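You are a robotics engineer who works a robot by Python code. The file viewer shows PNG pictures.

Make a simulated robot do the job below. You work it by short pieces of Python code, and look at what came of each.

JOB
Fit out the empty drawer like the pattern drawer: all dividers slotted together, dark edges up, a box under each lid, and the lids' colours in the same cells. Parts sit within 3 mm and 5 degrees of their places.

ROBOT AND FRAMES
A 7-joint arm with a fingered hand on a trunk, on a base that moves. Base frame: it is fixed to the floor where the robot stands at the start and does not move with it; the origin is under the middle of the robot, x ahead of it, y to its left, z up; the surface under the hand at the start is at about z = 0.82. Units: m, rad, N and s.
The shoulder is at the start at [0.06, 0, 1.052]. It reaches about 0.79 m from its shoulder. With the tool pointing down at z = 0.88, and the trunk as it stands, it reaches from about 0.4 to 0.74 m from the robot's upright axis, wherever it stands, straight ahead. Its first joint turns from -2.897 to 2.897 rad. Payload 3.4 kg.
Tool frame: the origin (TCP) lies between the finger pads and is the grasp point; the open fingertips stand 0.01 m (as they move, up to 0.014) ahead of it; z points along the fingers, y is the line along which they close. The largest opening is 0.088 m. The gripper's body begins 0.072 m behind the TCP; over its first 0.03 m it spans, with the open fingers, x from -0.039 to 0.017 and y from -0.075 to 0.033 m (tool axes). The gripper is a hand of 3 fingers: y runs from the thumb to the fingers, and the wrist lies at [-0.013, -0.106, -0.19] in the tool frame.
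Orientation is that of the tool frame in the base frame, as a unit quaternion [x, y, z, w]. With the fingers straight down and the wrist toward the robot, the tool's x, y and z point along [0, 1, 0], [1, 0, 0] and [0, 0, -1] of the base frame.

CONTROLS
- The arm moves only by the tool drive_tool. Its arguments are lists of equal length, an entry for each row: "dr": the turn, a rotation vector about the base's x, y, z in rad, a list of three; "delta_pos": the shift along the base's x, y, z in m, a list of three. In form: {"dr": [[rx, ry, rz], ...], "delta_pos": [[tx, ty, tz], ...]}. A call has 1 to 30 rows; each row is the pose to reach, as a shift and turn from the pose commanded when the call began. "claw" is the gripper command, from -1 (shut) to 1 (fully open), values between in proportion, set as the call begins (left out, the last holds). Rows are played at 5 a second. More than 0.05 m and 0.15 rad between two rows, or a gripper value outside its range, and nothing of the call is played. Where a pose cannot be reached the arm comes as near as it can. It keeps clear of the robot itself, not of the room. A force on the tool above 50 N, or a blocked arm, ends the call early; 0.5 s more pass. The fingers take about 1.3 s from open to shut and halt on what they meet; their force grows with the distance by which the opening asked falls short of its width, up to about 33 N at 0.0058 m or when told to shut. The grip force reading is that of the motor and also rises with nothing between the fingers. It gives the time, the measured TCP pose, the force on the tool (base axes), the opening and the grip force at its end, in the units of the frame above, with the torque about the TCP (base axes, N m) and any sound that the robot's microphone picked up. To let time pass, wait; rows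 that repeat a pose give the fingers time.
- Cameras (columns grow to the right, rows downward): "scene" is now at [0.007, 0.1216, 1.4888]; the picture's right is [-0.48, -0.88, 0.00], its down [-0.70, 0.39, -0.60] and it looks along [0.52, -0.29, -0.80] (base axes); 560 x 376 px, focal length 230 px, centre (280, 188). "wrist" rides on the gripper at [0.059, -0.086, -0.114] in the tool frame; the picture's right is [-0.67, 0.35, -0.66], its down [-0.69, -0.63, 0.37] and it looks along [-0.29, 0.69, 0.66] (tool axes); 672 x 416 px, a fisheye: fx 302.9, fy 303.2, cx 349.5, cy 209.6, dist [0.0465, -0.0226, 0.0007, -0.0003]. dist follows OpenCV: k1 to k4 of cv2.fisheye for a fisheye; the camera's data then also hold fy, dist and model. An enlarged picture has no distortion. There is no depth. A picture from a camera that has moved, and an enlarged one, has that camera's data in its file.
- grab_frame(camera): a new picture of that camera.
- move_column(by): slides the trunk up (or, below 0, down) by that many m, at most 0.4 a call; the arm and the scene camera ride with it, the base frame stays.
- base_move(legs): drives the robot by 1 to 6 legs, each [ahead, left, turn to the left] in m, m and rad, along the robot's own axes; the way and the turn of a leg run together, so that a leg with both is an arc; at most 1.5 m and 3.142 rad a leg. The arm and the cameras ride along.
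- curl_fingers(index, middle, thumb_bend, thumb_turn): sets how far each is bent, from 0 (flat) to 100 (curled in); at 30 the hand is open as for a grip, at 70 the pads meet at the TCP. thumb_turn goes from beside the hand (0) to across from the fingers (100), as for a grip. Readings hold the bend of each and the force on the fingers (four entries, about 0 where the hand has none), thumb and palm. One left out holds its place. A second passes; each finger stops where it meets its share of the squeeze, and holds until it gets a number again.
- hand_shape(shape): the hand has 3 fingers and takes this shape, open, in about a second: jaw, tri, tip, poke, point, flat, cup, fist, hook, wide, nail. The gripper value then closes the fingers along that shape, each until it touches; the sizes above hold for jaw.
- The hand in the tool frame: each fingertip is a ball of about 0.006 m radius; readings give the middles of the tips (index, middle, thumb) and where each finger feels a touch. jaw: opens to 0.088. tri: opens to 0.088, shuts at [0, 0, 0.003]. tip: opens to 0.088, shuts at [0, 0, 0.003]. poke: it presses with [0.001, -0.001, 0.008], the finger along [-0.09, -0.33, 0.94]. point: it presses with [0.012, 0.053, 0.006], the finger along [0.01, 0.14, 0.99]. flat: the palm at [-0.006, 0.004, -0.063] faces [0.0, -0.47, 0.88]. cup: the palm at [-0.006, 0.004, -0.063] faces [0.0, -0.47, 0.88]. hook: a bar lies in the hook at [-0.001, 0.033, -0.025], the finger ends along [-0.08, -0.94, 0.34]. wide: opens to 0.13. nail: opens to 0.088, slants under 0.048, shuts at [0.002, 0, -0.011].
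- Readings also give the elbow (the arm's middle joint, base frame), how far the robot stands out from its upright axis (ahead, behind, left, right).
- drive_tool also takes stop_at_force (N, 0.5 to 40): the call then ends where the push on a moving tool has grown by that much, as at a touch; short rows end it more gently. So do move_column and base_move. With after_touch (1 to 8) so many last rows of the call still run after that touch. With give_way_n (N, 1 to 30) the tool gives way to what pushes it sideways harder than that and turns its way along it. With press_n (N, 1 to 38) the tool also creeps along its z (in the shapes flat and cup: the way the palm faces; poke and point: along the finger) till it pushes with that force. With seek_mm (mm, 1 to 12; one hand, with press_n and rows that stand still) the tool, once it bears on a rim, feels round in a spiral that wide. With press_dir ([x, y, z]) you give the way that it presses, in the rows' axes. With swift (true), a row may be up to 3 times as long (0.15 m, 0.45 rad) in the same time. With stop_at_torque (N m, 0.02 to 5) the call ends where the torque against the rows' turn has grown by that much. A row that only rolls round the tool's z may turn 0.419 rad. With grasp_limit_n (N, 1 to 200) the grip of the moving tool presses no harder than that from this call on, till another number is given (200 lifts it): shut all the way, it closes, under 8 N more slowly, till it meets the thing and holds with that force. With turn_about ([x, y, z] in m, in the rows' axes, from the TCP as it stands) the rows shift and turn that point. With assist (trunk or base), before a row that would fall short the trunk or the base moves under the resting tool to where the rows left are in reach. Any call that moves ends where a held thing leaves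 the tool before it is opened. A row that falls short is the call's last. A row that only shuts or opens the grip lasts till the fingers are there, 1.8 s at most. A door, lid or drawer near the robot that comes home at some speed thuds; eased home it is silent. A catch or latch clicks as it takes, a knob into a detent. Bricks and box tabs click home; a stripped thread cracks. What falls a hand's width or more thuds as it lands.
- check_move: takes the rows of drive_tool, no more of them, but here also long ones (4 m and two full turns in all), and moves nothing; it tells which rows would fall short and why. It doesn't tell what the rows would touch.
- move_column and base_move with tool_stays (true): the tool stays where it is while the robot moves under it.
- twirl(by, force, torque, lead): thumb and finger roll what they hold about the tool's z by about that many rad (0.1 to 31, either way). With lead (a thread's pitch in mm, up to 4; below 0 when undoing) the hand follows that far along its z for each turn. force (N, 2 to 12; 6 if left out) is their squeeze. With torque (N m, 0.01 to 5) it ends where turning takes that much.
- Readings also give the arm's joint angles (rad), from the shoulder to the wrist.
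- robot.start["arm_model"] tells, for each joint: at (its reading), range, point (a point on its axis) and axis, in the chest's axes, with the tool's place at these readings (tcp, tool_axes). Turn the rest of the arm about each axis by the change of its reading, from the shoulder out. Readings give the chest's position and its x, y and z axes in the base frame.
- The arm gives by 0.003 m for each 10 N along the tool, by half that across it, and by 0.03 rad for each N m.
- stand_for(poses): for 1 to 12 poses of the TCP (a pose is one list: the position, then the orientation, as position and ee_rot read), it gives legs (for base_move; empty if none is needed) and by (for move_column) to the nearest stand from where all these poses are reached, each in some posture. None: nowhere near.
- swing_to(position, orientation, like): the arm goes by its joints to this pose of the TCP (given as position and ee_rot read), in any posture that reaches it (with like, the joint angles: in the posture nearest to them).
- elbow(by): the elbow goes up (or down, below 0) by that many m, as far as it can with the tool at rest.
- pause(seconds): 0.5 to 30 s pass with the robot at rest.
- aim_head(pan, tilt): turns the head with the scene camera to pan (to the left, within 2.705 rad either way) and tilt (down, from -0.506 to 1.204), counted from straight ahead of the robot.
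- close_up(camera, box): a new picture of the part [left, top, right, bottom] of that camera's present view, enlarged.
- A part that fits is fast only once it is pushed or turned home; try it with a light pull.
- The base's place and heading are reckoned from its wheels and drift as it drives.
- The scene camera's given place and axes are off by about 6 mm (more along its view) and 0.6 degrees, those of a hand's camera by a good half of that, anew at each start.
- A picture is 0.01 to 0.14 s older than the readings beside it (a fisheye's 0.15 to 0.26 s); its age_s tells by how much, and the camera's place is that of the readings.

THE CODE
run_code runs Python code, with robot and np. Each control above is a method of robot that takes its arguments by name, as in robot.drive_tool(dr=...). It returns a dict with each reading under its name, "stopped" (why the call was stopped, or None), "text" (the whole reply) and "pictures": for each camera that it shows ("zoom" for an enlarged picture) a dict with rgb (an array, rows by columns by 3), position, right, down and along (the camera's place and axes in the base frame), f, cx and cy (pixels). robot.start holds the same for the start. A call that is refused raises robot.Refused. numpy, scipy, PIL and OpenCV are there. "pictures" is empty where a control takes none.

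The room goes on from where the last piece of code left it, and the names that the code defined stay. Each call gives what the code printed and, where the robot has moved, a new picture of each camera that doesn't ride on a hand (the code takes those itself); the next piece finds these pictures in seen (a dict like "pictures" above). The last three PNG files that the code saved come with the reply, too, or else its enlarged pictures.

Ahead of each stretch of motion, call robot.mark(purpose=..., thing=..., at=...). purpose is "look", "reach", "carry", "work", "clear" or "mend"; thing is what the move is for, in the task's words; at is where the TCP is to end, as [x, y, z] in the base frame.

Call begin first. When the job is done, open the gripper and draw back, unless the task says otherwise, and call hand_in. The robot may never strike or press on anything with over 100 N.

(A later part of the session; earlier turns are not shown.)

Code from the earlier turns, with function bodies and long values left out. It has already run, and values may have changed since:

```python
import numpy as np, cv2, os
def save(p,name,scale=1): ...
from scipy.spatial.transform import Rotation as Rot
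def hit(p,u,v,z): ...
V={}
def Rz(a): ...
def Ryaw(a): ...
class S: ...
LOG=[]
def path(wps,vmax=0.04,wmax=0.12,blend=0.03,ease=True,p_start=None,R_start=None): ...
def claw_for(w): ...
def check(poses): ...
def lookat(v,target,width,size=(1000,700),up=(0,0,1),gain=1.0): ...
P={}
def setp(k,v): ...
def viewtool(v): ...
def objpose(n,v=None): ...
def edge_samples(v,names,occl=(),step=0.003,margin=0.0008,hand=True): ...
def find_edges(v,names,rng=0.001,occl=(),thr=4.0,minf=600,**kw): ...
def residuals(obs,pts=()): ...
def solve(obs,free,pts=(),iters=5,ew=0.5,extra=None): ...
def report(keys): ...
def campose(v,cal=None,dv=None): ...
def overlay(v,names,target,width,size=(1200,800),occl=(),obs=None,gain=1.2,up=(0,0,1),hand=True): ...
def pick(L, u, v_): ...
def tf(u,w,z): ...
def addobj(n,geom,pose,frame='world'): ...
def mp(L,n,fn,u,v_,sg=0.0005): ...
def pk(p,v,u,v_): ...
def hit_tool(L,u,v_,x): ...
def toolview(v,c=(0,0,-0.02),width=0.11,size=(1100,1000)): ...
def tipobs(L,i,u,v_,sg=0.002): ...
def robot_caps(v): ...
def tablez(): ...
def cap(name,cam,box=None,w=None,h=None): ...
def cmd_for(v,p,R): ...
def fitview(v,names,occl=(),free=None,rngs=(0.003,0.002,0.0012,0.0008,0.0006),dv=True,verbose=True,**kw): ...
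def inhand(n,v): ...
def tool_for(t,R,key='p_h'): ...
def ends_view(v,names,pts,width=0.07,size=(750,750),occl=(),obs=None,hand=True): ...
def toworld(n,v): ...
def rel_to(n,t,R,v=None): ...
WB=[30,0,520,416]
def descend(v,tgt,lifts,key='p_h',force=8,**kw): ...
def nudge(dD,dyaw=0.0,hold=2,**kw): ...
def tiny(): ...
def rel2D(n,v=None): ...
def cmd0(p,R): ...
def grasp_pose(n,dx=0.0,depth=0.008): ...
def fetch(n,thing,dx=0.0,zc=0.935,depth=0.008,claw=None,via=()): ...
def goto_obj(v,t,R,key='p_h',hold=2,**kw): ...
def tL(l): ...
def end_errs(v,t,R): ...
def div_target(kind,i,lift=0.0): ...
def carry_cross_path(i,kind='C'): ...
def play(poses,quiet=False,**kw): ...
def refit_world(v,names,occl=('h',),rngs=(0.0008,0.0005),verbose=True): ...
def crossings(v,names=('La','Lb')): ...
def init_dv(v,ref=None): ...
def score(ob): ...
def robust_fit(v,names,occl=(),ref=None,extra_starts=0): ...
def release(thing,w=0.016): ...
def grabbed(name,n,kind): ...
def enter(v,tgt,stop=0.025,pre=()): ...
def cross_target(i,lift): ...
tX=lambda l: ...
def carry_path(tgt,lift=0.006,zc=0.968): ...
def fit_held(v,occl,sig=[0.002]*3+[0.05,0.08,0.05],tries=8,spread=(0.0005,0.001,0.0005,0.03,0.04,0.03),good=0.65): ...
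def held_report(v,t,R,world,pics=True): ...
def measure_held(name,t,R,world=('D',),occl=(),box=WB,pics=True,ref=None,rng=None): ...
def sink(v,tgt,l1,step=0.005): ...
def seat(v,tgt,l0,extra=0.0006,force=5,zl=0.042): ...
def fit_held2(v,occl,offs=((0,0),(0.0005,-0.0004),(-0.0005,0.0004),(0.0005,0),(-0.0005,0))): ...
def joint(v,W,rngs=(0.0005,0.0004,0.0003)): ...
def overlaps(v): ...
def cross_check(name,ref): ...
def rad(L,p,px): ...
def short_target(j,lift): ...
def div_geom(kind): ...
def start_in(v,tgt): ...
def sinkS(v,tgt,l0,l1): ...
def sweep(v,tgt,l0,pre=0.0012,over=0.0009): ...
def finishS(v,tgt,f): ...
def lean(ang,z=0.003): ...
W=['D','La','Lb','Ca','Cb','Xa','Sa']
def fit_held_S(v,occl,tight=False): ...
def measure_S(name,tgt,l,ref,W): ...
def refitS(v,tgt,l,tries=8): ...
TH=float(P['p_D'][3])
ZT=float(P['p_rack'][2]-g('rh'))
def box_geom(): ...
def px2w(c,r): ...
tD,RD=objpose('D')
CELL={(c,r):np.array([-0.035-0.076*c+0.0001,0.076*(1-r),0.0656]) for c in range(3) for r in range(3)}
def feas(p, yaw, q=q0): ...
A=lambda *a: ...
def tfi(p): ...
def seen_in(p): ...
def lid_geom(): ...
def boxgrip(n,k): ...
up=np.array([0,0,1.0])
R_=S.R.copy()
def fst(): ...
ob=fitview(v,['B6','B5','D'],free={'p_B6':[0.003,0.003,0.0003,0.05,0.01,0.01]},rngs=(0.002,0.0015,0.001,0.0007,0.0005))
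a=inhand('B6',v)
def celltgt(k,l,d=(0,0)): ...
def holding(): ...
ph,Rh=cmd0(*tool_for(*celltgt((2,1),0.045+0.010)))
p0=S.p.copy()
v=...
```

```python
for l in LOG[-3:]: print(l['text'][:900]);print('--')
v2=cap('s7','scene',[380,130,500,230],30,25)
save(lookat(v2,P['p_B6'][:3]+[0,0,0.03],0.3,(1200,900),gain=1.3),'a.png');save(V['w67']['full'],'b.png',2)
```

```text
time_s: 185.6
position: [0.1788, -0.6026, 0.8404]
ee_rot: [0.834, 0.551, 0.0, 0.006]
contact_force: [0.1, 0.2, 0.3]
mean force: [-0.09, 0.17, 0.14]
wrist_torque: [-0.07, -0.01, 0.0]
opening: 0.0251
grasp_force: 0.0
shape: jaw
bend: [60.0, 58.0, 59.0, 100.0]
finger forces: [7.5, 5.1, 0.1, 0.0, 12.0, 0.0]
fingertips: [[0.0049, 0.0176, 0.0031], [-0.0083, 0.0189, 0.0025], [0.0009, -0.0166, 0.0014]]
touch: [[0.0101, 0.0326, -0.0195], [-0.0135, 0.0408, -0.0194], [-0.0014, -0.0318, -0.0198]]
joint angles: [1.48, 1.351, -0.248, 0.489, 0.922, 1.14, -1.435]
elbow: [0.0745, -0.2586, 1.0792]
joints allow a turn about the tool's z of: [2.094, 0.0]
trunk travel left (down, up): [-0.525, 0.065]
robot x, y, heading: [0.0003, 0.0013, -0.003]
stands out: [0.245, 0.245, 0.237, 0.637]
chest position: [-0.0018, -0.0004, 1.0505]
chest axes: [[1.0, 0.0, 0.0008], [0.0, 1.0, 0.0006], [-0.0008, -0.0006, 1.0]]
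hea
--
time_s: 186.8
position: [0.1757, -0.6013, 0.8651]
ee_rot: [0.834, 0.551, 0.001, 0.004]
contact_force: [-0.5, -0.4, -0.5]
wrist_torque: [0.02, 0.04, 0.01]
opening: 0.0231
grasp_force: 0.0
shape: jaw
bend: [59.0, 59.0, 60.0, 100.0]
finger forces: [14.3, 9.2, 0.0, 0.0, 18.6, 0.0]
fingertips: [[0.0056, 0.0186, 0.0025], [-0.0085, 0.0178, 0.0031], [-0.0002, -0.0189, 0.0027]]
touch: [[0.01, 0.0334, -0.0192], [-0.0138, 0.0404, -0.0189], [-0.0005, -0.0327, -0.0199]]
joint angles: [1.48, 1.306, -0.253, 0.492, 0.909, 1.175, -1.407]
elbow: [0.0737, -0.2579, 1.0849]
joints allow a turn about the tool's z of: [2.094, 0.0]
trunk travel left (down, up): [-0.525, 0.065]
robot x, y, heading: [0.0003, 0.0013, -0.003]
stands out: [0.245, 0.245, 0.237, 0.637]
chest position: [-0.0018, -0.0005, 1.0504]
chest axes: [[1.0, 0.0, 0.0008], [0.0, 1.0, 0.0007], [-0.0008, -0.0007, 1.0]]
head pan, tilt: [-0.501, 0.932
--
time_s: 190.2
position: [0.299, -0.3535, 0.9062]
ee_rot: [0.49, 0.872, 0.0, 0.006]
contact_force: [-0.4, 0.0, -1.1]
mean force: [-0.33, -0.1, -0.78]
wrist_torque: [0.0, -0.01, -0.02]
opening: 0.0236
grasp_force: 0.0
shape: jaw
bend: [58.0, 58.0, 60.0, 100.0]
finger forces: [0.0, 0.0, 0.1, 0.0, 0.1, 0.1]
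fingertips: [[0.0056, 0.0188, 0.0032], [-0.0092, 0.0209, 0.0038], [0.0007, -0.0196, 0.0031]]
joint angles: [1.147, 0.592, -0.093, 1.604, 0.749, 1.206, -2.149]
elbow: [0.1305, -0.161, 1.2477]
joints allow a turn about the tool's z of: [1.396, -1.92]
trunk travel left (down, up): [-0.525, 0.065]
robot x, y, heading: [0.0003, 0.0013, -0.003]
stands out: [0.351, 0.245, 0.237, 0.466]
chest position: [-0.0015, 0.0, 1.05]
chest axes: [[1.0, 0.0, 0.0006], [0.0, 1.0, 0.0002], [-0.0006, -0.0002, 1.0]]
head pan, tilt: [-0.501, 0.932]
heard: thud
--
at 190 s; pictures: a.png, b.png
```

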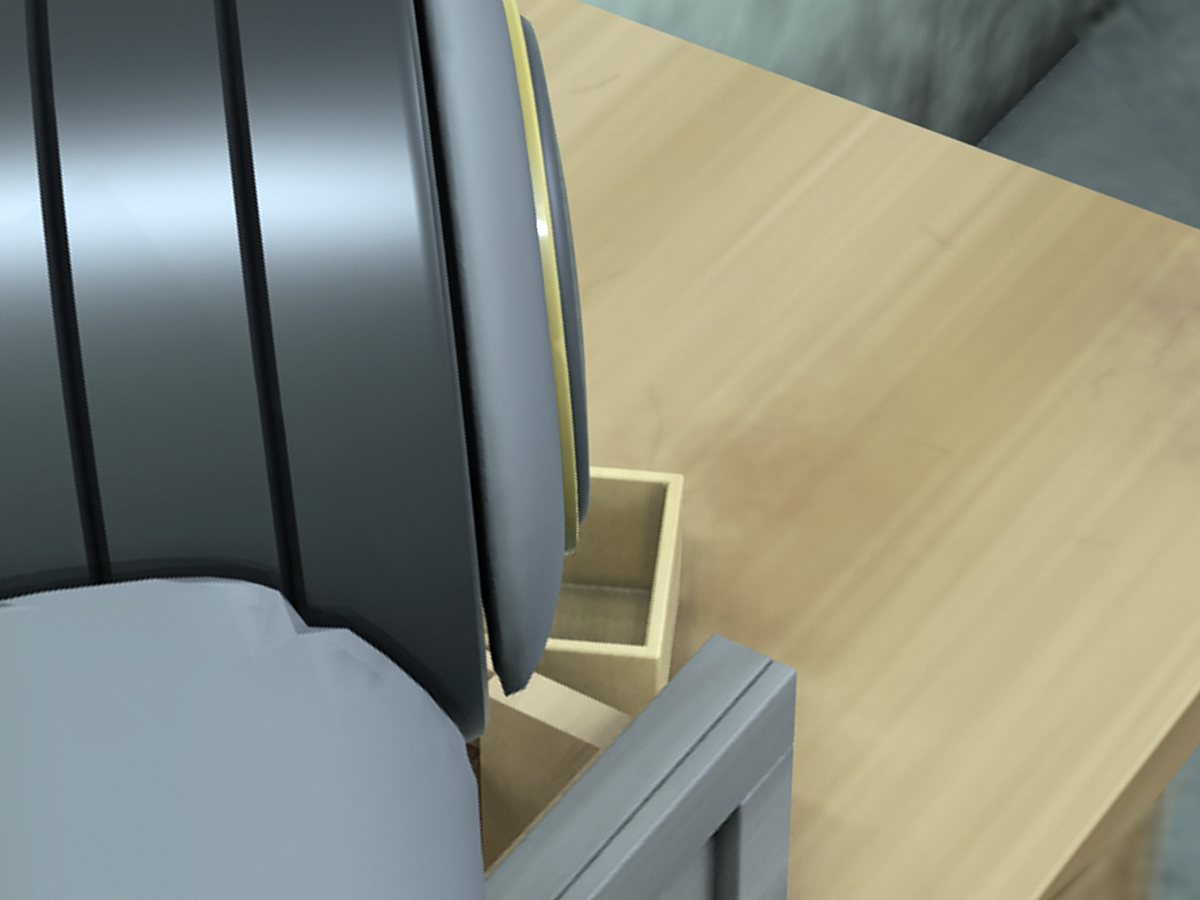

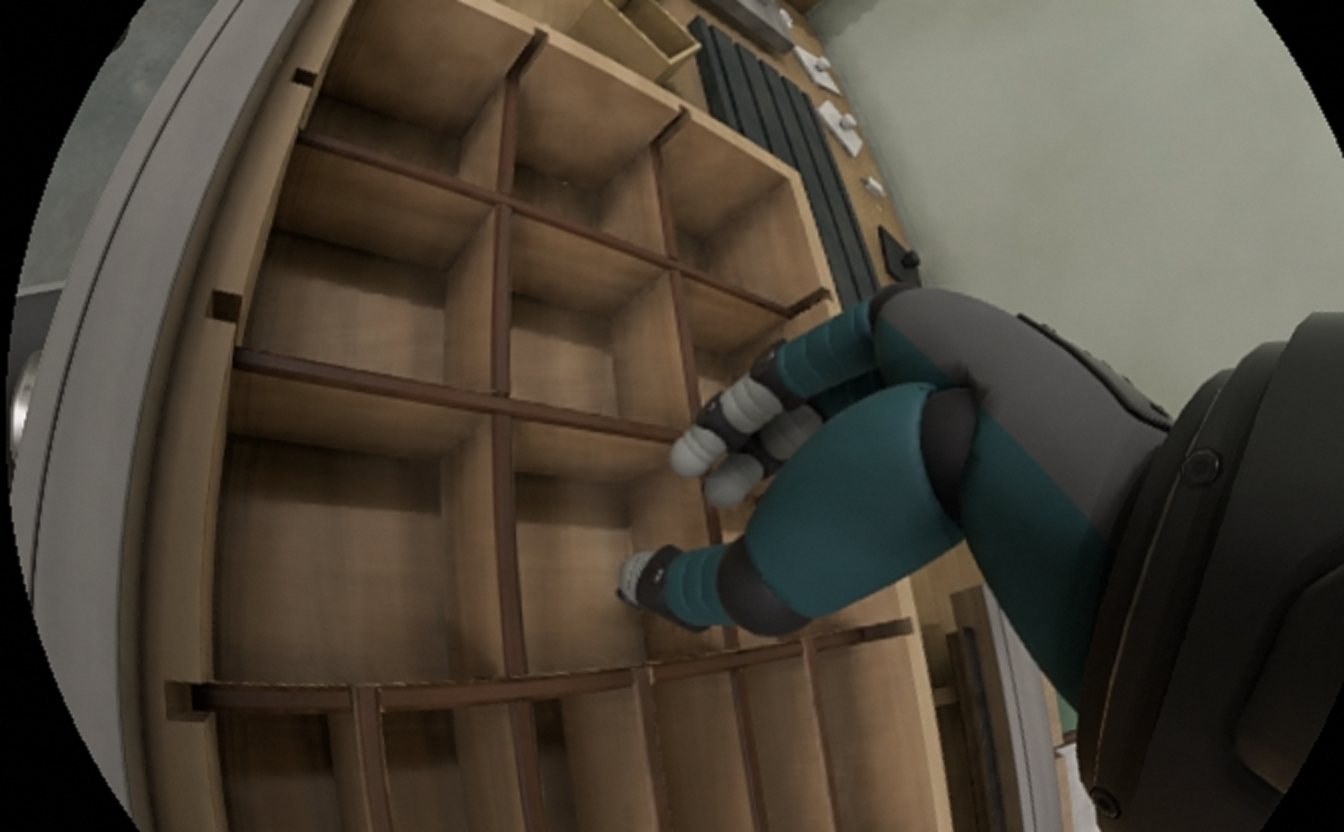

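```python
v2=V['s7'];L=lookat(v2,np.array([0.1812,-0.6067,0.8511]),0.3,(1200,900))
c1=hit(L,*A(683,474),ZT+0.039);c2=hit(L,*A(660,657),ZT+0.039);print(c1,c2,np.linalg.norm(c1-c2))
d=(c1-c2)/np.linalg.norm(c1-c2);n_=np.array([-d[1],d[0],0]);c=(c1+c2)/2+n_*0.034
yaw=np.arctan2(d[1],d[0]);yaw=(yaw-TH+np.pi/4)%(np.pi/2)-np.pi/4+TH
P['p_B6'][:]=[c[0],c[1],ZT,yaw,0,0];print(P['p_B6'],rel2D('B6'))
setp('dv_s7',np.zeros(6))
ob=fitview(v2,['D'],occl=W,rngs=(0.003,0.002,0.001,0.0007))
save(overlay(v2,['B6','D'],P['p_B6'][:3]+[0,0,0.03],0.2,(1000,800),obs=ob,hand=False),'a.png')
v=V['w67'];ob=robust_fit(v,W);print(viewtool(v)[0]-S.p)
ob=fitview(v,W+['B1','Kf','Wb'],rngs=(0.0008,0.0005))
save(overlay(v,W,celltgt((1,1),0.05)[0],0.3,(1300,1000),obs=ob),'b.png')
```

```text
[ 0.1569 -0.5918  0.8604] [ 0.1484 -0.527   0.8604] 0.06535393829885293
[ 0.1864 -0.555   0.8214  0.1303  0.      0.    ] [-0.4149 -0.0407  0.0758 -0.4822  0.      0.    ]
s7 (14, 0.2072999221294337, 1.0) {'D': 14}
dv_s7      [-0.0001 -0.0005 -0.0003 -0.0002  0.0003  0.0002] +- [0.0019 0.002  0.0024 0.0015 0.0016 0.0017]
   start 230 0.973 [ 0.0037  0.0146  0.0053  0.0012 -0.0011  0.003 ]
   start 972 0.434 [ 0.0001  0.0002 -0.0001  0.0004  0.0005  0.0017]
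   start 972 0.435 [ 0.0001  0.0002 -0.0001  0.0004  0.0005  0.0017]
[0.0034 0.0012 0.0009]
w67 (2233, 0.43051525299531734, 0.9852216748768473) {'D': 625, 'La': 185, 'Lb': 252, 'Ca': 187, 'Cb': 122, 'Xa': 390, 'Sa': 23, 'Sb': 37, 'Sc': 61, 'B1': 110, 'Kf': 105, 'Wb': 136}
dv_w67     [0.0005 0.0004 0.0003 0.0004 0.0005 0.0017] +- [0.0002 0.0002 0.0001 0.     0.     0.    ]
at 190 s; pictures: a.png, b.png
```

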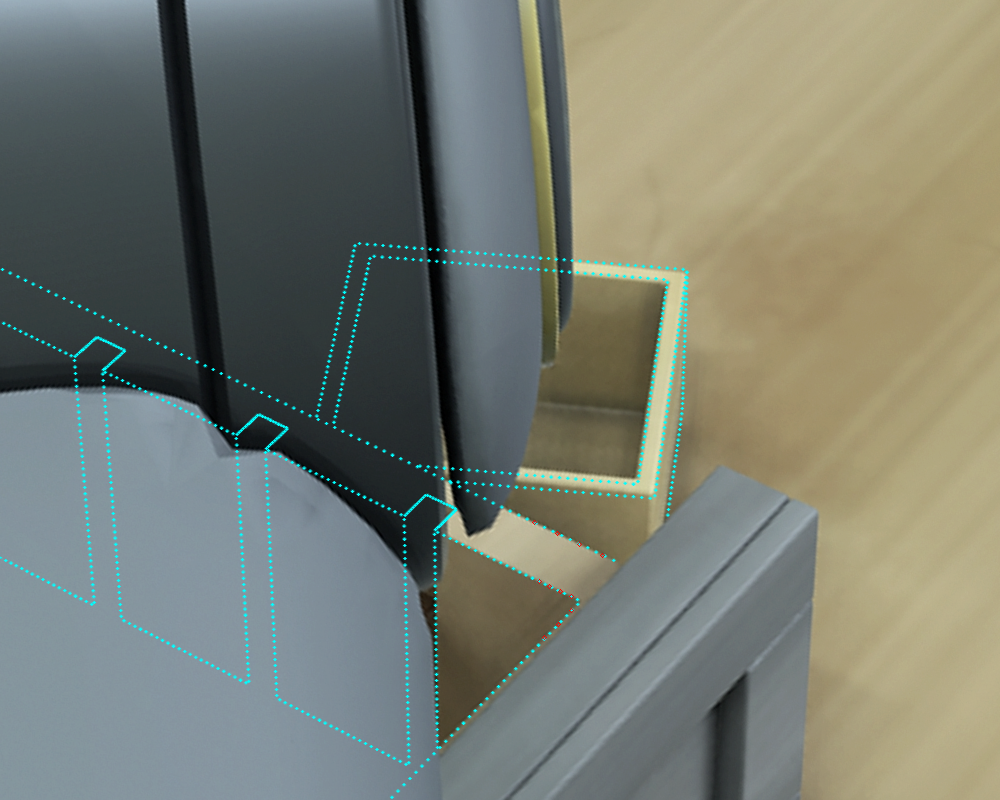

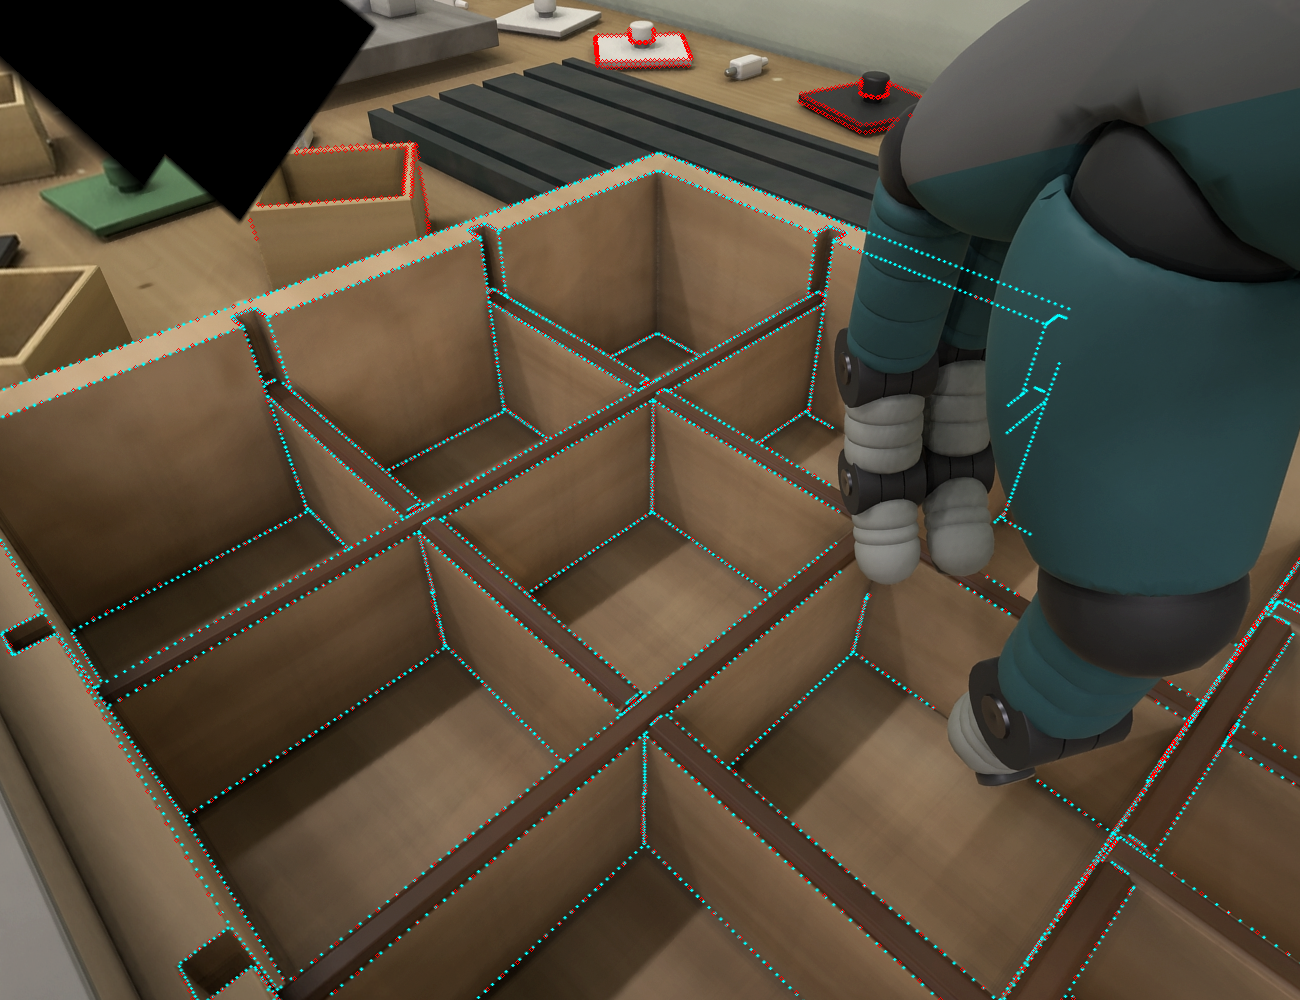

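```python
P['dv_s7'][:]=0
ob=find_edges(v2,['B6'],0.002,['D'],hand=False)
def PH_PINCH(side): return np.array([-0.001,-0.001-side*0.0325,0.037,0,0,0])   # side +1: fingers outside
def wallgrip(n,k,side):
    t,R=objpose(n);P['p_h'][:]=PH_PINCH(side);a=P['p_'+n]
    return tool_for(np.r_[t[:2],ZT],Ryaw(a[3]+k*np.pi/2))
pg,Rg=cmd0(*wallgrip('B6',0,1));print(pg)
ps=path([(np.r_[S.p[:2],0.93]+[-0.005,-0.03,0],S.R),(pg+up*0.07+[0.005,0.02,0],Rg),(pg+up*0.022,Rg)],vmax=0.035,blend=0.03)
for p,R in ps: print(p)
print(check(ps+[(pg,Rg),(pg+up*0.045,Rg),(pg+up*0.09,Rg)]))
print(feas(pg+up*0.09,0.13,np.array(S.last['joint angles'])))
tiny()
```

```text
[ 0.2182 -0.5493  0.8584]
[ 0.2942 -0.3649  0.9139]
[ 0.2881 -0.3869  0.9258]
[ 0.2758 -0.4164  0.9296]
[ 0.2621 -0.4458  0.9293]
[ 0.2484 -0.4752  0.929 ]
[ 0.2347 -0.5046  0.9286]
[ 0.2233 -0.5313  0.9161]
[ 0.2196 -0.5437  0.8938]
[ 0.2182 -0.5493  0.8804]
would fall short: row 11, 12 (row 11: the arm is stretched; short by 0.012 m and 0.0 rad; no clear posture reaches the last pose from here; it does with the base -0.071 m ahead and -0.071 to the left; it does with the tool turned by [-0.262, -0.035, 0.0] rad about the base axes; with assist the robot looks for a place from which the rows are in reach)
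fingertips at the last pose, as now bent (base frame): [[0.24, -0.542, 0.947], [0.243, -0.556, 0.947], [0.202, -0.552, 0.946]]
(array([ 1.4614,  1.3551, -0.2121,  0.1195,  0.8563,  1.6678, -1.5497]), np.float64(0.00831840936417846), np.float64(0.0846380798197976), np.int64(3))
at 190 s; pictures: scene, z.png
```

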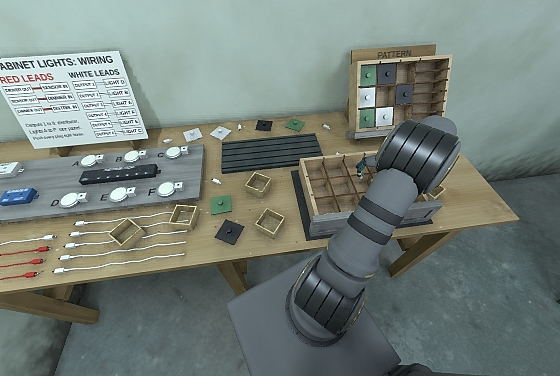

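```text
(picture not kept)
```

```python
pg,Rg=cmd0(*wallgrip('B6',-1,1));print(pg)
Rm=Ryaw(-0.9)
ps=path([(np.r_[S.p[:2],0.935]+[-0.008,-0.03,0],Ryaw(0.3)),(pg+up*0.072+[0.012,0.03,0],Ryaw(-1.2)),(pg+up*0.022,Rg)],vmax=0.035,wmax=0.14,blend=0.03)
for p,R in ps: print(p,round(np.arctan2(R[1,1],R[0,1]),2))
c=check(ps+[(pg,Rg),(pg+up*0.045,Rg),(pg+up*0.09,Rg)]);print(c)
if c.startswith('every'):
    robot.mark(purpose='mend',thing='box',at=[float(x) for x in pg])
    r=play(ps+[ps[-1]]*2,claw=claw_for(0.02))
    v=cap('w68','wrist',WB);P['dv_w68'][:]=init_dv(v)
    save(overlay(v,['B6','B5','D'],P['p_B6'][:3]+[0,0,0.03],0.2,(1200,900)),'a.png')
```

```text
[ 0.1904 -0.5877  0.8584]
[ 0.2941 -0.3613  0.9121] 0.49
[ 0.2905 -0.3743  0.9249] 0.38
[ 0.2845 -0.3905  0.9338] 0.24
[ 0.2769 -0.4065  0.9344] 0.11
[ 0.2691 -0.4224  0.934 ] -0.03
[ 0.2612 -0.4383  0.9336] -0.17
[ 0.2534 -0.4542  0.9331] -0.31
[ 0.2455 -0.4701  0.9327] -0.44
[ 0.2377 -0.4861  0.9323] -0.58
[ 0.2299 -0.502   0.9319] -0.72
[ 0.222  -0.5179  0.9315] -0.86
[ 0.2142 -0.5338  0.931 ] -0.99
[ 0.2064 -0.5498  0.9294] -1.13
[ 0.199  -0.5663  0.915 ] -1.27
[ 0.1935 -0.58    0.8933] -1.38
[ 0.1904 -0.5877  0.8804] -1.44
every row is in reach
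fingertips at the last pose, as now bent (base frame): [[0.201, -0.606, 0.947], [0.187, -0.609, 0.947], [0.191, -0.568, 0.946]]
time_s 194.2 | position [0.1944, -0.5872, 0.8811] | ee_rot [0.998, 0.064, -0.003, 0.004] | contact_force [0.5, 0.0, 0.0] | wrist_torque [0.0, 0.01, -0.03] | opening 0.0209 | grasp_force 0.0 | finger forces [0.0, 0.0, 0.0, 0.0, 0.0, 0.1] | joint angles [0.934, 0.92, -0.654, 1.314, 0.852, 0.468, -0.422] | stopped None
at 194 s; pictures: scene, a.png
```

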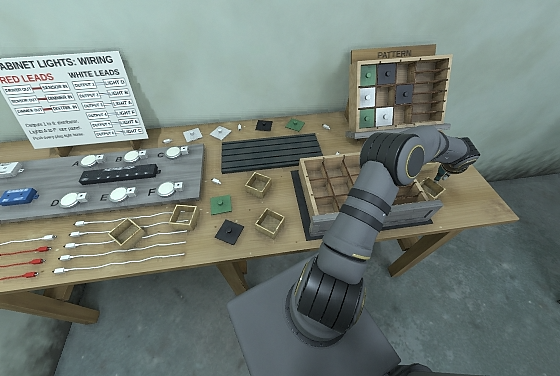

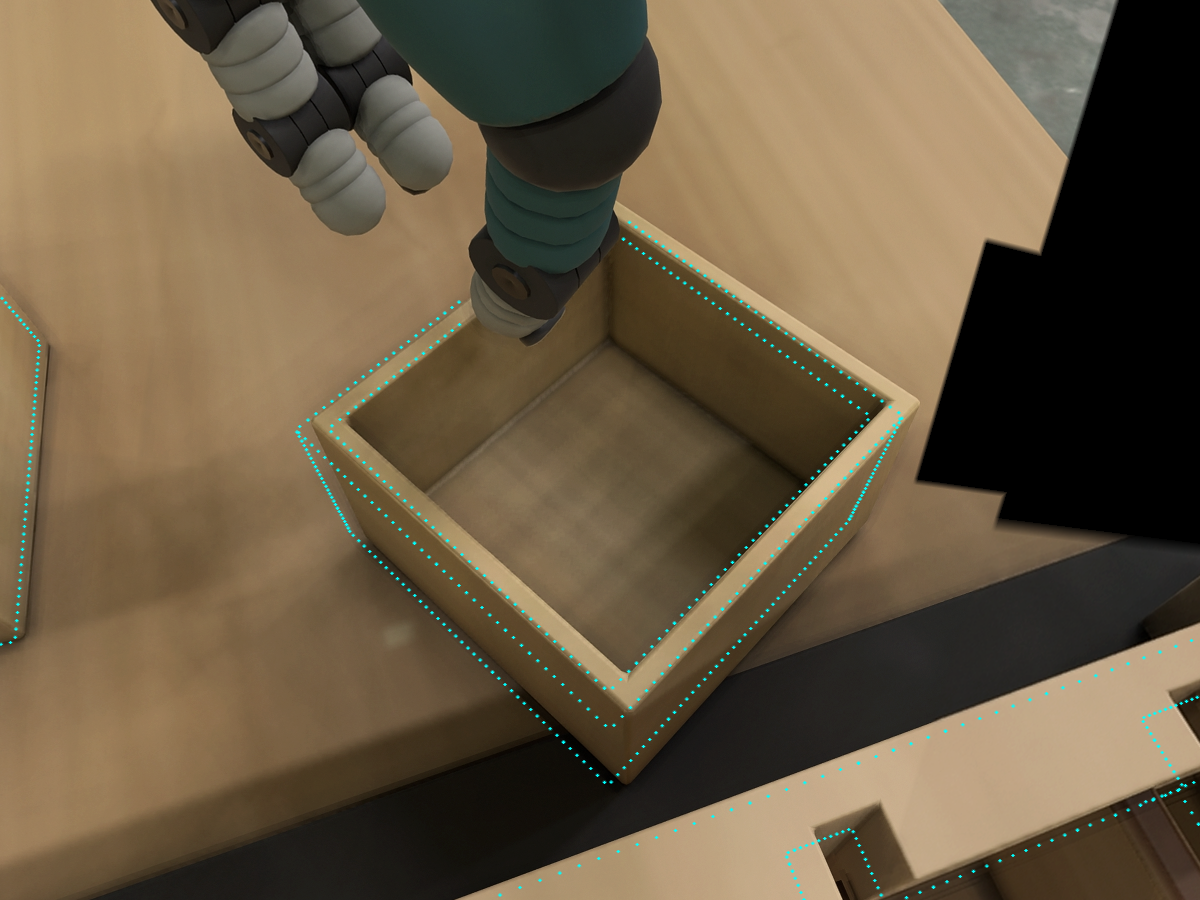

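```python
L=lookat(v,P['p_B6'][:3]+[0,0,0.03],0.2,(1200,900))
Ds=[pick(L,*A(*c)) for c in [(314,422),(919,402),(632,710),(627,785)]]
P['dv_w68'][:]=0
ob=fitview(v,['D','B5'],occl=W,rngs=(0.003,0.002,0.0012,0.0008,0.0005))
a_,h_=0.034,0.039
# box axes (yaw 0.13): x left (+Y world), y ahead (+X world)
pts=[(v,'B6',lambda c=c:c,D,0.0005) for c,D in zip([(-a_,a_,-h_),(a_,-a_,-h_),(a_,a_,-h_),(a_,a_,0)],Ds)]
print(solve([],{'p_B6':[0.005,0.005,0.002,0.1,0.05,0.05]},pts),P['p_B6'])
ob=fitview(v,['B6'],occl=['D'],free={'p_B6':[0.003,0.003,0.002,0.05,0.05,0.05]},dv=False,rngs=(0.0012,0.0008,0.0005))
print(viewtool(v)[0]-S.p,inhand('B6',v))
save(overlay(v,['B6','B5','D'],P['p_B6'][:3]+[0,0,0.03],0.24,(1200,900),obs=ob),'a.png')
```

```text
w68 (511, 0.33977675986910505, 0.9882583170254403) {'D': 311, 'B5': 200}
dv_w68     [-0.0007 -0.0018 -0.0014 -0.0007 -0.0008 -0.0007] +- [0.0005 0.001  0.0003 0.0001 0.0001 0.0001]
(12, 0.16199196820233103, 1.0) [ 0.1865 -0.5539  0.8213  0.1324 -0.0168  0.0205]
w68 (186, 0.46120549260335164, 1.0) {'B6': 186}
p_B6       [ 0.1871 -0.5531  0.8223  0.1276 -0.0195  0.0371] +- [0.0001 0.0001 0.0001 0.0016 0.0022 0.0023]
[ 0.0038 -0.0007 -0.0007] [-0.0024 -0.0365  0.0571 -1.573  -0.0235  0.047 ]
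at 194 s; pictures: a.png
```

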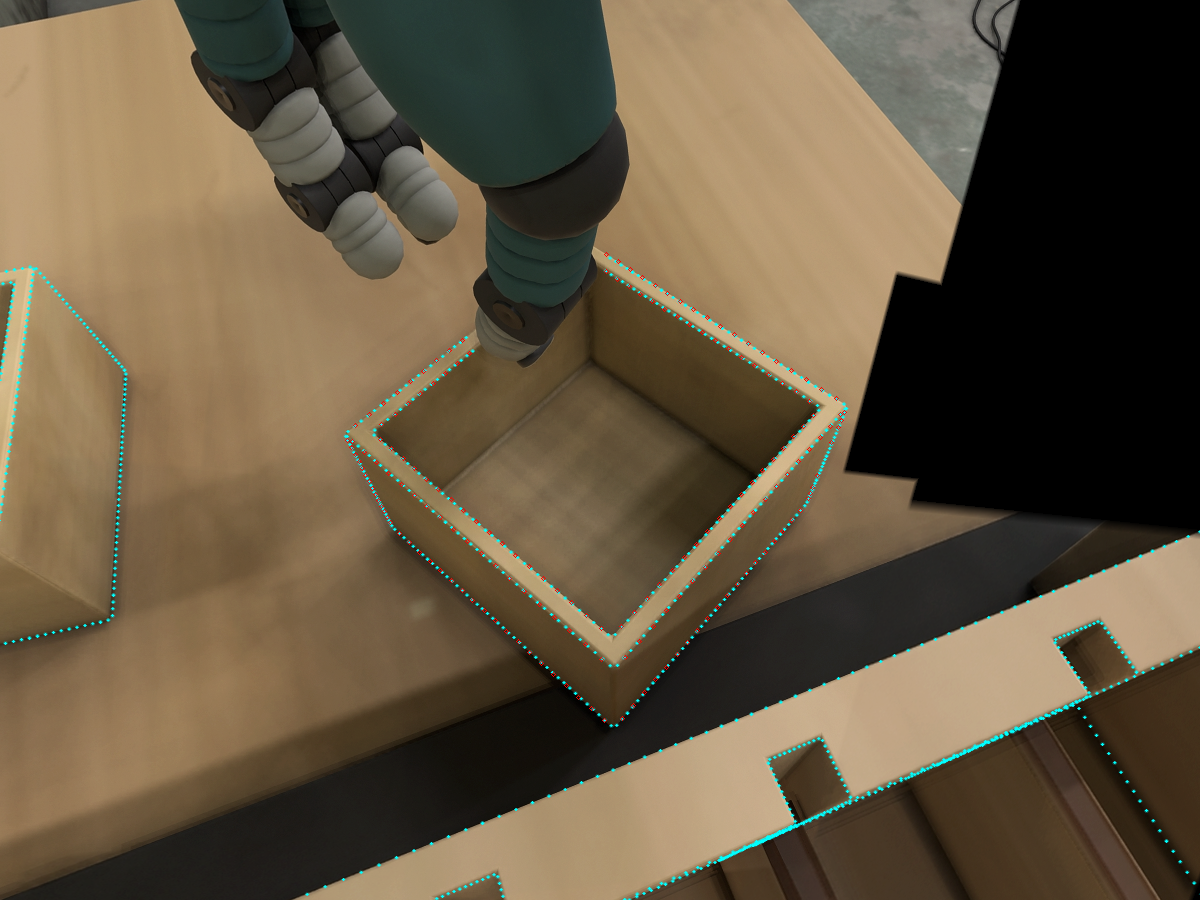

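```python
t,R=objpose('B6');Rk=R@Rz(np.pi/2)   # a quarter turn to the right about the box's own (downward) axis
P['p_h'][:]=PH_PINCH(1)
pg,Rg=cmd_for(v,*tool_for(t,Rk));print(pg-S.p,Rot.from_matrix(Rg@S.R.T).as_rotvec())
ps=path([(pg+up*0.01,Rg),(pg,Rg)],vmax=0.009,blend=0.002,ease=False)
r=play(ps+[ps[-1]],quiet=True)
r=play([(S.p,S.R)]*2,claw=-1,quiet=True);fst()
def holding():
    f=S.last['finger forces'];return f[4]>10 and f[0]+f[1]>10
ph,Rh=cmd0(*tool_for(*celltgt((2,1),0.045+0.006)));print(ph)
robot.mark(purpose='carry',thing='box',at=[float(x) for x in ph-up*0.034])
r=play([(pg+up*z,S.R) for z in (0.004,0.012,0.024,0.024)],quiet=True);fst()
v=cap('w69','wrist',WB);P['dv_w69'][:]=init_dv(v,V['w68'])
ob=fit_held(v,[],sig=[0.002]*3+[0.05,0.08,0.08])
o,Rt=viewtool(v);save(overlay(v,['h'],o+Rt@[0,-0.025,0.01],0.16,(1200,900),obs=ob),'a.png')
```

```text
[-0.0024  0.0008 -0.0217] [ 0.0496 -0.0173  0.0017]
{'touch': [[0.0051, 0.0036, 0.0026], [-0.0103, 0.0029, 0.0033], [0.0, -0.0009, 0.0024]], 'finger forces': [20.4, 10.4, 0.0, 0.0, 30.7, 0.1], 'opening': 0.0, 'grasp_force': 33.2, 'mean force': [-0.1, 0.0, 0.15], 'fingertips': [[0.005, 0.0062, 0.0039], [-0.0098, 0.0051, 0.0029], [-0.0001, -0.0035, 0.0017]]}
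[ 0.3337 -0.3652  0.9196]
{'touch': [[0.0041, 0.0032, 0.0024], [-0.01, 0.0032, 0.0025], [0.0, -0.0011, 0.0023]], 'finger forces': [20.3, 10.3, 0.0, 0.0, 30.7, 0.0], 'opening': 0.0, 'grasp_force': 33.3, 'mean force': None, 'fingertips': [[0.005, 0.0062, 0.0039], [-0.0098, 0.0051, 0.0029], [-0.0001, -0.0035, 0.0017]]}
held 7 87 172 0.487 [ 0.0006 -0.0333  0.035   0.051   0.0492 -0.0223]
at 198 s; pictures: scene, a.png
```

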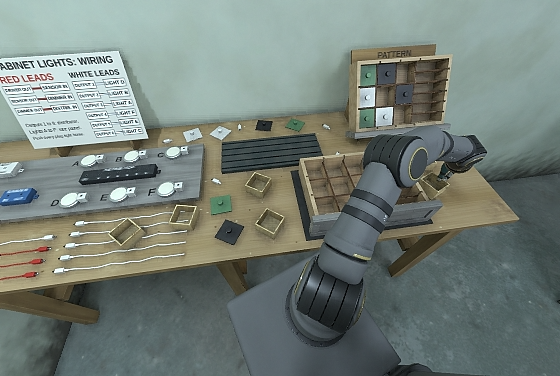

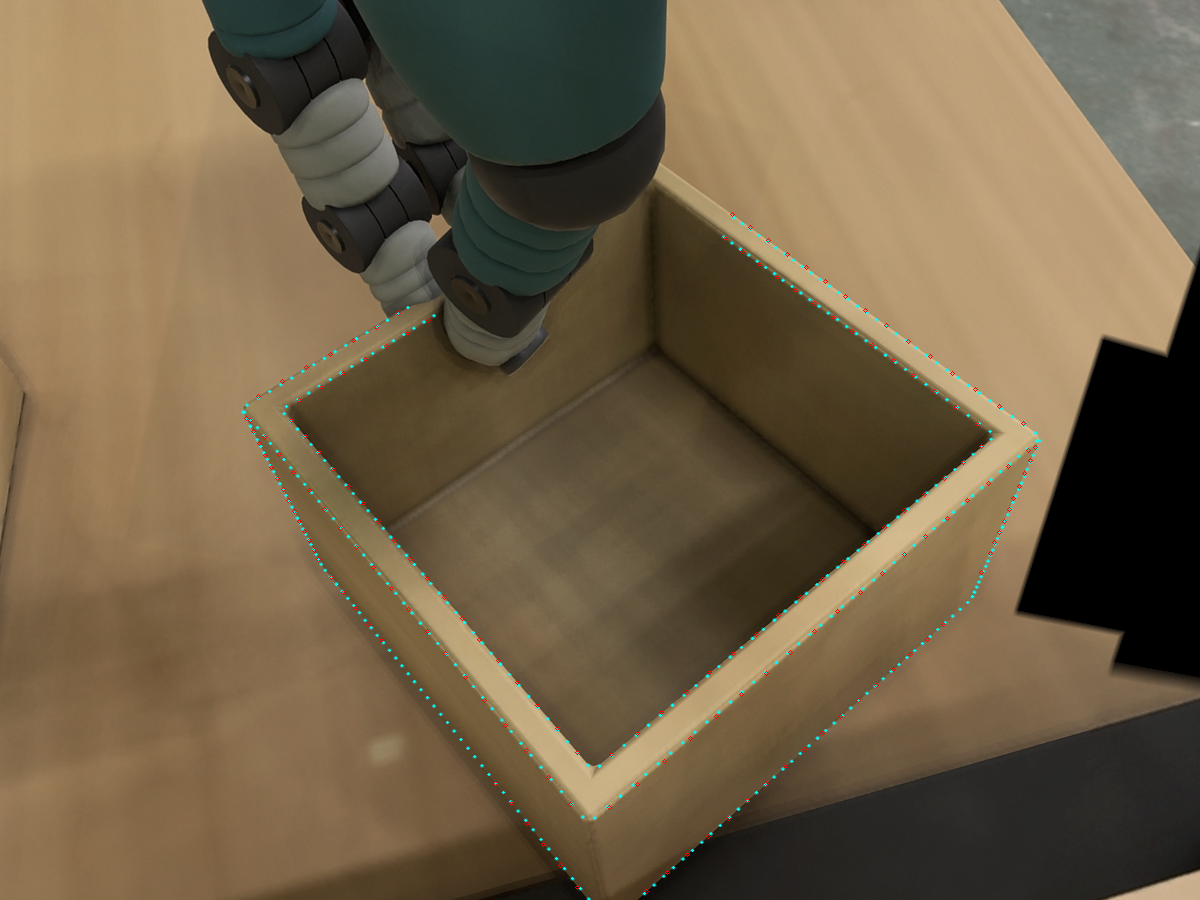

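```python
P['box'][0]=0.034
for rng in (0.001,0.0007,0.0005):
    ob=find_edges(v,['h'],rng,thr=2.5);print(solve(ob,{'p_h':[0.002]*3+[0.05]*3,'box':[0,0.001,0.001,0]}))
report(['p_h','box'])
save(overlay(v,['h'],o+Rt@[0,-0.03,0.012],0.125,(1300,1300),obs=ob),'a.png')
ph,Rh=cmd0(*tool_for(*celltgt((2,1),0.045+0.006)));print(ph)
p0=S.p.copy()
ps=path([(np.r_[p0[:2],0.952],Ryaw(-1.3)),(np.r_[ph[:2],0.952],Rh),(ph,Rh)],vmax=0.03,wmax=0.11,blend=0.025)
for p,R in ps: print(p,round(np.arctan2(R[1,1],R[0,1]),2),rel2D('h',v)[:0],(tD,RD)[1].T@(p+R@P['p_h'][:3]-tD))
print(check(ps))
```

```text
(184, 0.250611499042342, 0.9402173913043478)
(182, 0.24126506234407727, 0.9725274725274725)
(179, 0.22580239364113672, 0.994413407821229)
p_h        [ 0.0006 -0.0333  0.0354  0.0507  0.0429 -0.0264] +- [0.0001 0.0001 0.0006 0.0014 0.0027 0.0025]
box        [0.034  0.0038 0.0397 0.003 ] +- [0.     0.0001 0.0005 0.    ]
[ 0.3317 -0.3654  0.9194]
[ 0.188  -0.5869  0.8956] -1.41 [] [-0.4135 -0.0439  0.0357]
[ 0.188  -0.5869  0.9185] -1.37 [] [-0.4149 -0.0452  0.0133]
[ 0.1911 -0.5822  0.9456] -1.29 [] [-0.4114 -0.046  -0.0131]
[ 0.2043 -0.5618  0.952 ] -1.19 [] [-0.39   -0.0432 -0.0193]
[ 0.2194 -0.5385  0.952 ] -1.08 [] [-0.3653 -0.0394 -0.0192]
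[ 0.2345 -0.5152  0.952 ] -0.98 [] [-0.3409 -0.0353 -0.019 ]
[ 0.2496 -0.4919  0.952 ] -0.87 [] [-0.3167 -0.0309 -0.0189]
[ 0.2647 -0.4686  0.952 ] -0.77 [] [-0.2926 -0.0262 -0.0187]
[ 0.2798 -0.4454  0.952 ] -0.66 [] [-0.2687 -0.0212 -0.0186]
[ 0.2949 -0.4221  0.952 ] -0.56 [] [-0.2449 -0.0158 -0.0184]
[ 0.31   -0.3988  0.952 ] -0.45 [] [-0.2211 -0.0101 -0.0182]
[ 0.3251 -0.3756  0.95  ] -0.35 [] [-0.1975 -0.0041 -0.0161]
[ 0.3317 -0.3654  0.9323] -0.3 [] [-0.187  -0.0013  0.0017]
[ 0.3317 -0.3654  0.9194] -0.3 [] [-0.187  -0.0013  0.0146]
every row is in reach
fingertips at the last pose, as now bent (base frame): [[0.343, -0.362, 0.918], [0.338, -0.377, 0.918], [0.331, -0.364, 0.918]]
at 198 s; pictures: scene, a.png
```

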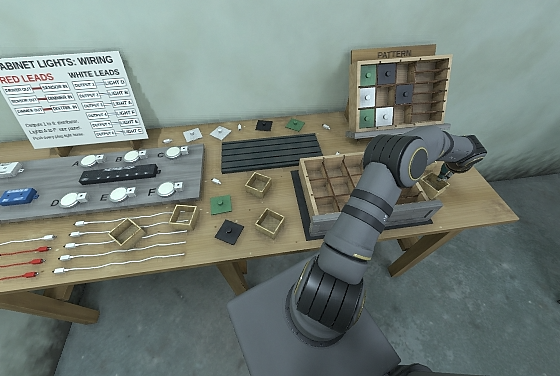

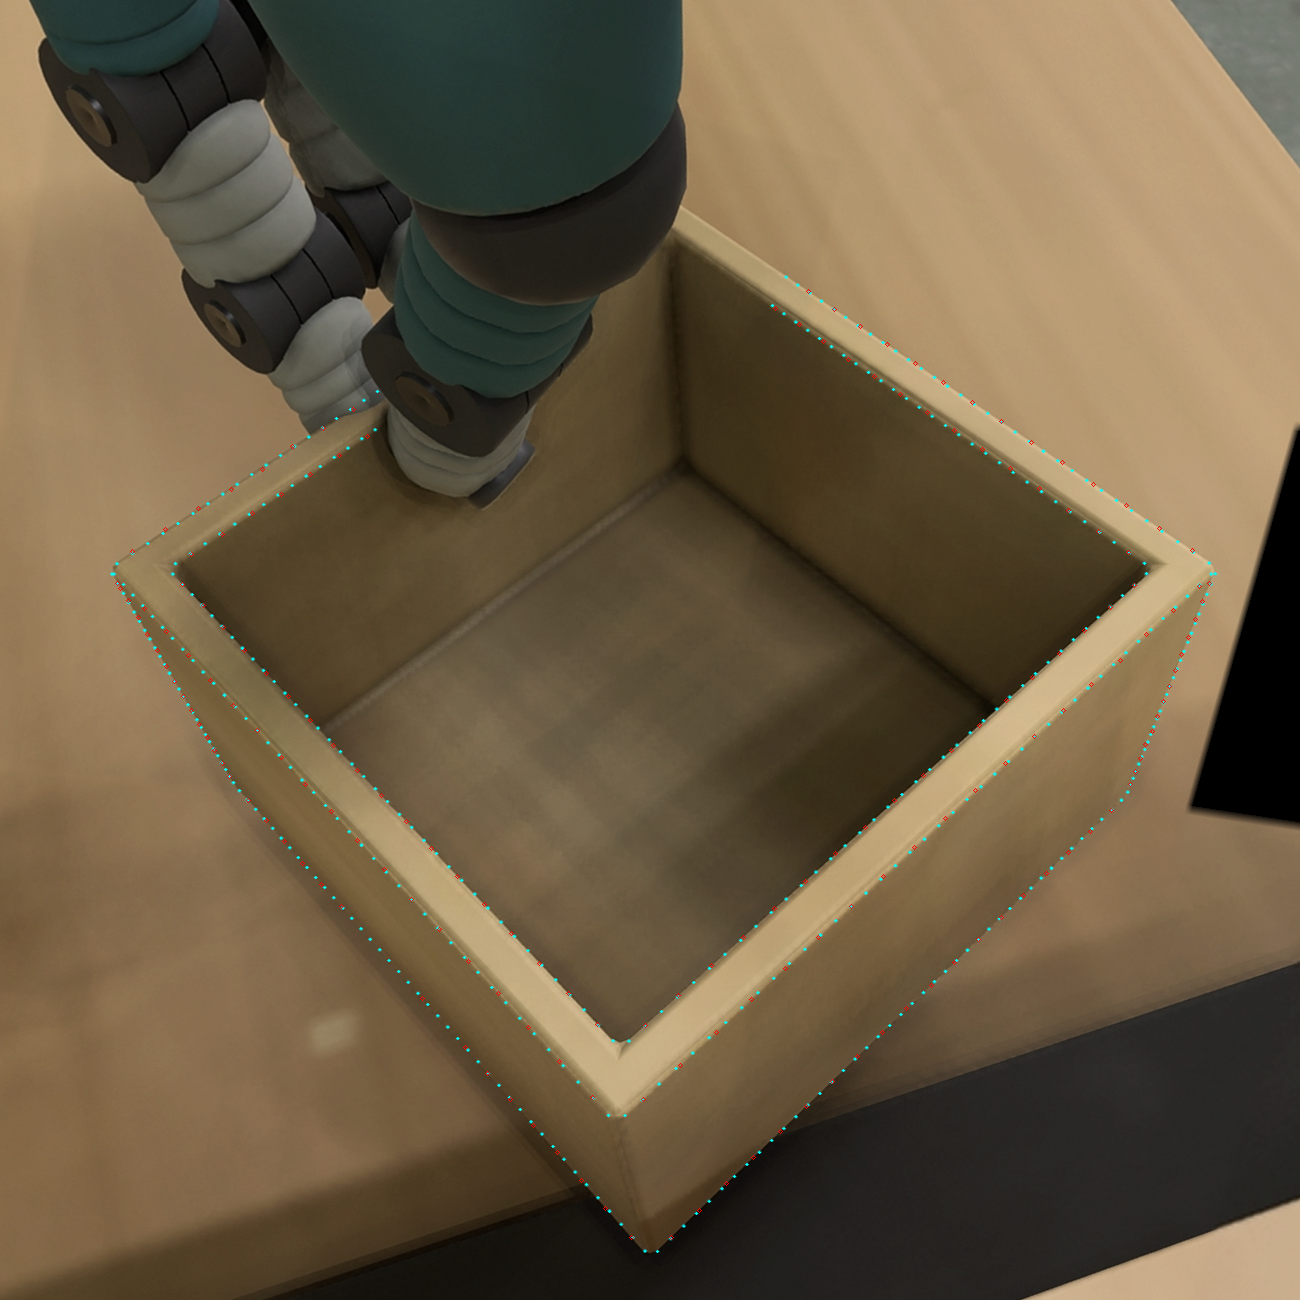

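```python
P['box'][:]=[0.034,0.0038,0.0397,0.003]
def relcell(k,v):
    a=rel2D('h',v);a[:3]-=CELL[k]
    t,R=objpose('D');c,A_=objpose('h',v);M=R.T@A_;yaw=np.arctan2(M[1,0],M[0,0]);q=np.round(yaw/(np.pi/2))
    rv=Rot.from_matrix(M@Rz(-q*np.pi/2)).as_rotvec()
    return np.r_[a[:3]*1000,rv]
def look(name,k,ref=None,show_=True,occ=(),w=0.2,tries=6):
    v=cap(name,'wrist',WB);P['dv_'+name][:]=init_dv(v,ref)
    o1=fit_held(v,W+list(occ),sig=[0.002]*3+[0.05,0.08,0.08],tries=tries,good=0.6)
    o2=robust_fit(v,W,occl=['h']+list(occ),ref=ref)
    o1=fitview(v,['h'],occl=W+list(occ),free={'p_h':[0.002]*3+[0.05]*3},dv=False,rngs=(0.0007,0.0005),verbose=False,thr=2.5)
    print('rel (mm, rad)',relcell(k,v),'off',viewtool(v)[0]-S.p,'n',len(residuals(o1)),np.median(np.abs(residuals(o1))).round(2),len(residuals(o2)),np.median(np.abs(residuals(o2))).round(2))
    if show_: save(overlay(v,['h']+W,celltgt(k,0.05)[0],w,(1300,1100),obs=o1+o2,occl=occ),'a.png')
    return v
r=play(ps+[ps[-1]]*2);fst()
v=look('w70',(2,1))
```

```text
time_s 201.7 | position [0.3356, -0.3649, 0.92] | ee_rot [0.806, 0.591, 0.019, 0.013] | contact_force [-0.5, 0.2, 0.0] | wrist_torque [0.01, -0.04, -0.01] | opening 0.0 | grasp_force 33.3 | finger forces [19.9, 10.7, 0.1, 0.0, 30.6, 0.0] | joint angles [0.976, 0.367, -0.176, 1.922, 1.075, 0.644, -1.642] | stopped None
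{'touch': [[0.0053, 0.0034, 0.0022], [-0.0089, 0.0026, 0.0031], [0.0002, -0.0009, 0.0025]], 'finger forces': [19.9, 10.7, 0.1, 0.0, 30.6, 0.0], 'opening': 0.0, 'grasp_force': 33.3, 'mean force': [0.06, 0.07, -0.71], 'fingertips': [[0.005, 0.0062, 0.0039], [-0.0098, 0.0051, 0.0029], [-0.0001, -0.0035, 0.0017]]}
held 1 129 183 0.229 [ 0.0003 -0.0334  0.0354  0.0372  0.0451 -0.0223]
   start 886 0.346 [-0.0008 -0.001   0.0015 -0.0022 -0.0001  0.0002]
   start 885 0.348 [-0.0008 -0.001   0.0015 -0.0022 -0.0001  0.0002]
   start 885 0.348 [-0.0008 -0.001   0.0015 -0.0022 -0.0001  0.0002]
rel (mm, rad) [  0.845    1.4128 -51.1961  -0.0029  -0.0033  -0.0111] off [0.003  0.0003 0.0004] n 183 0.23 1518 0.35
at 202 s; pictures: scene, a.png
```

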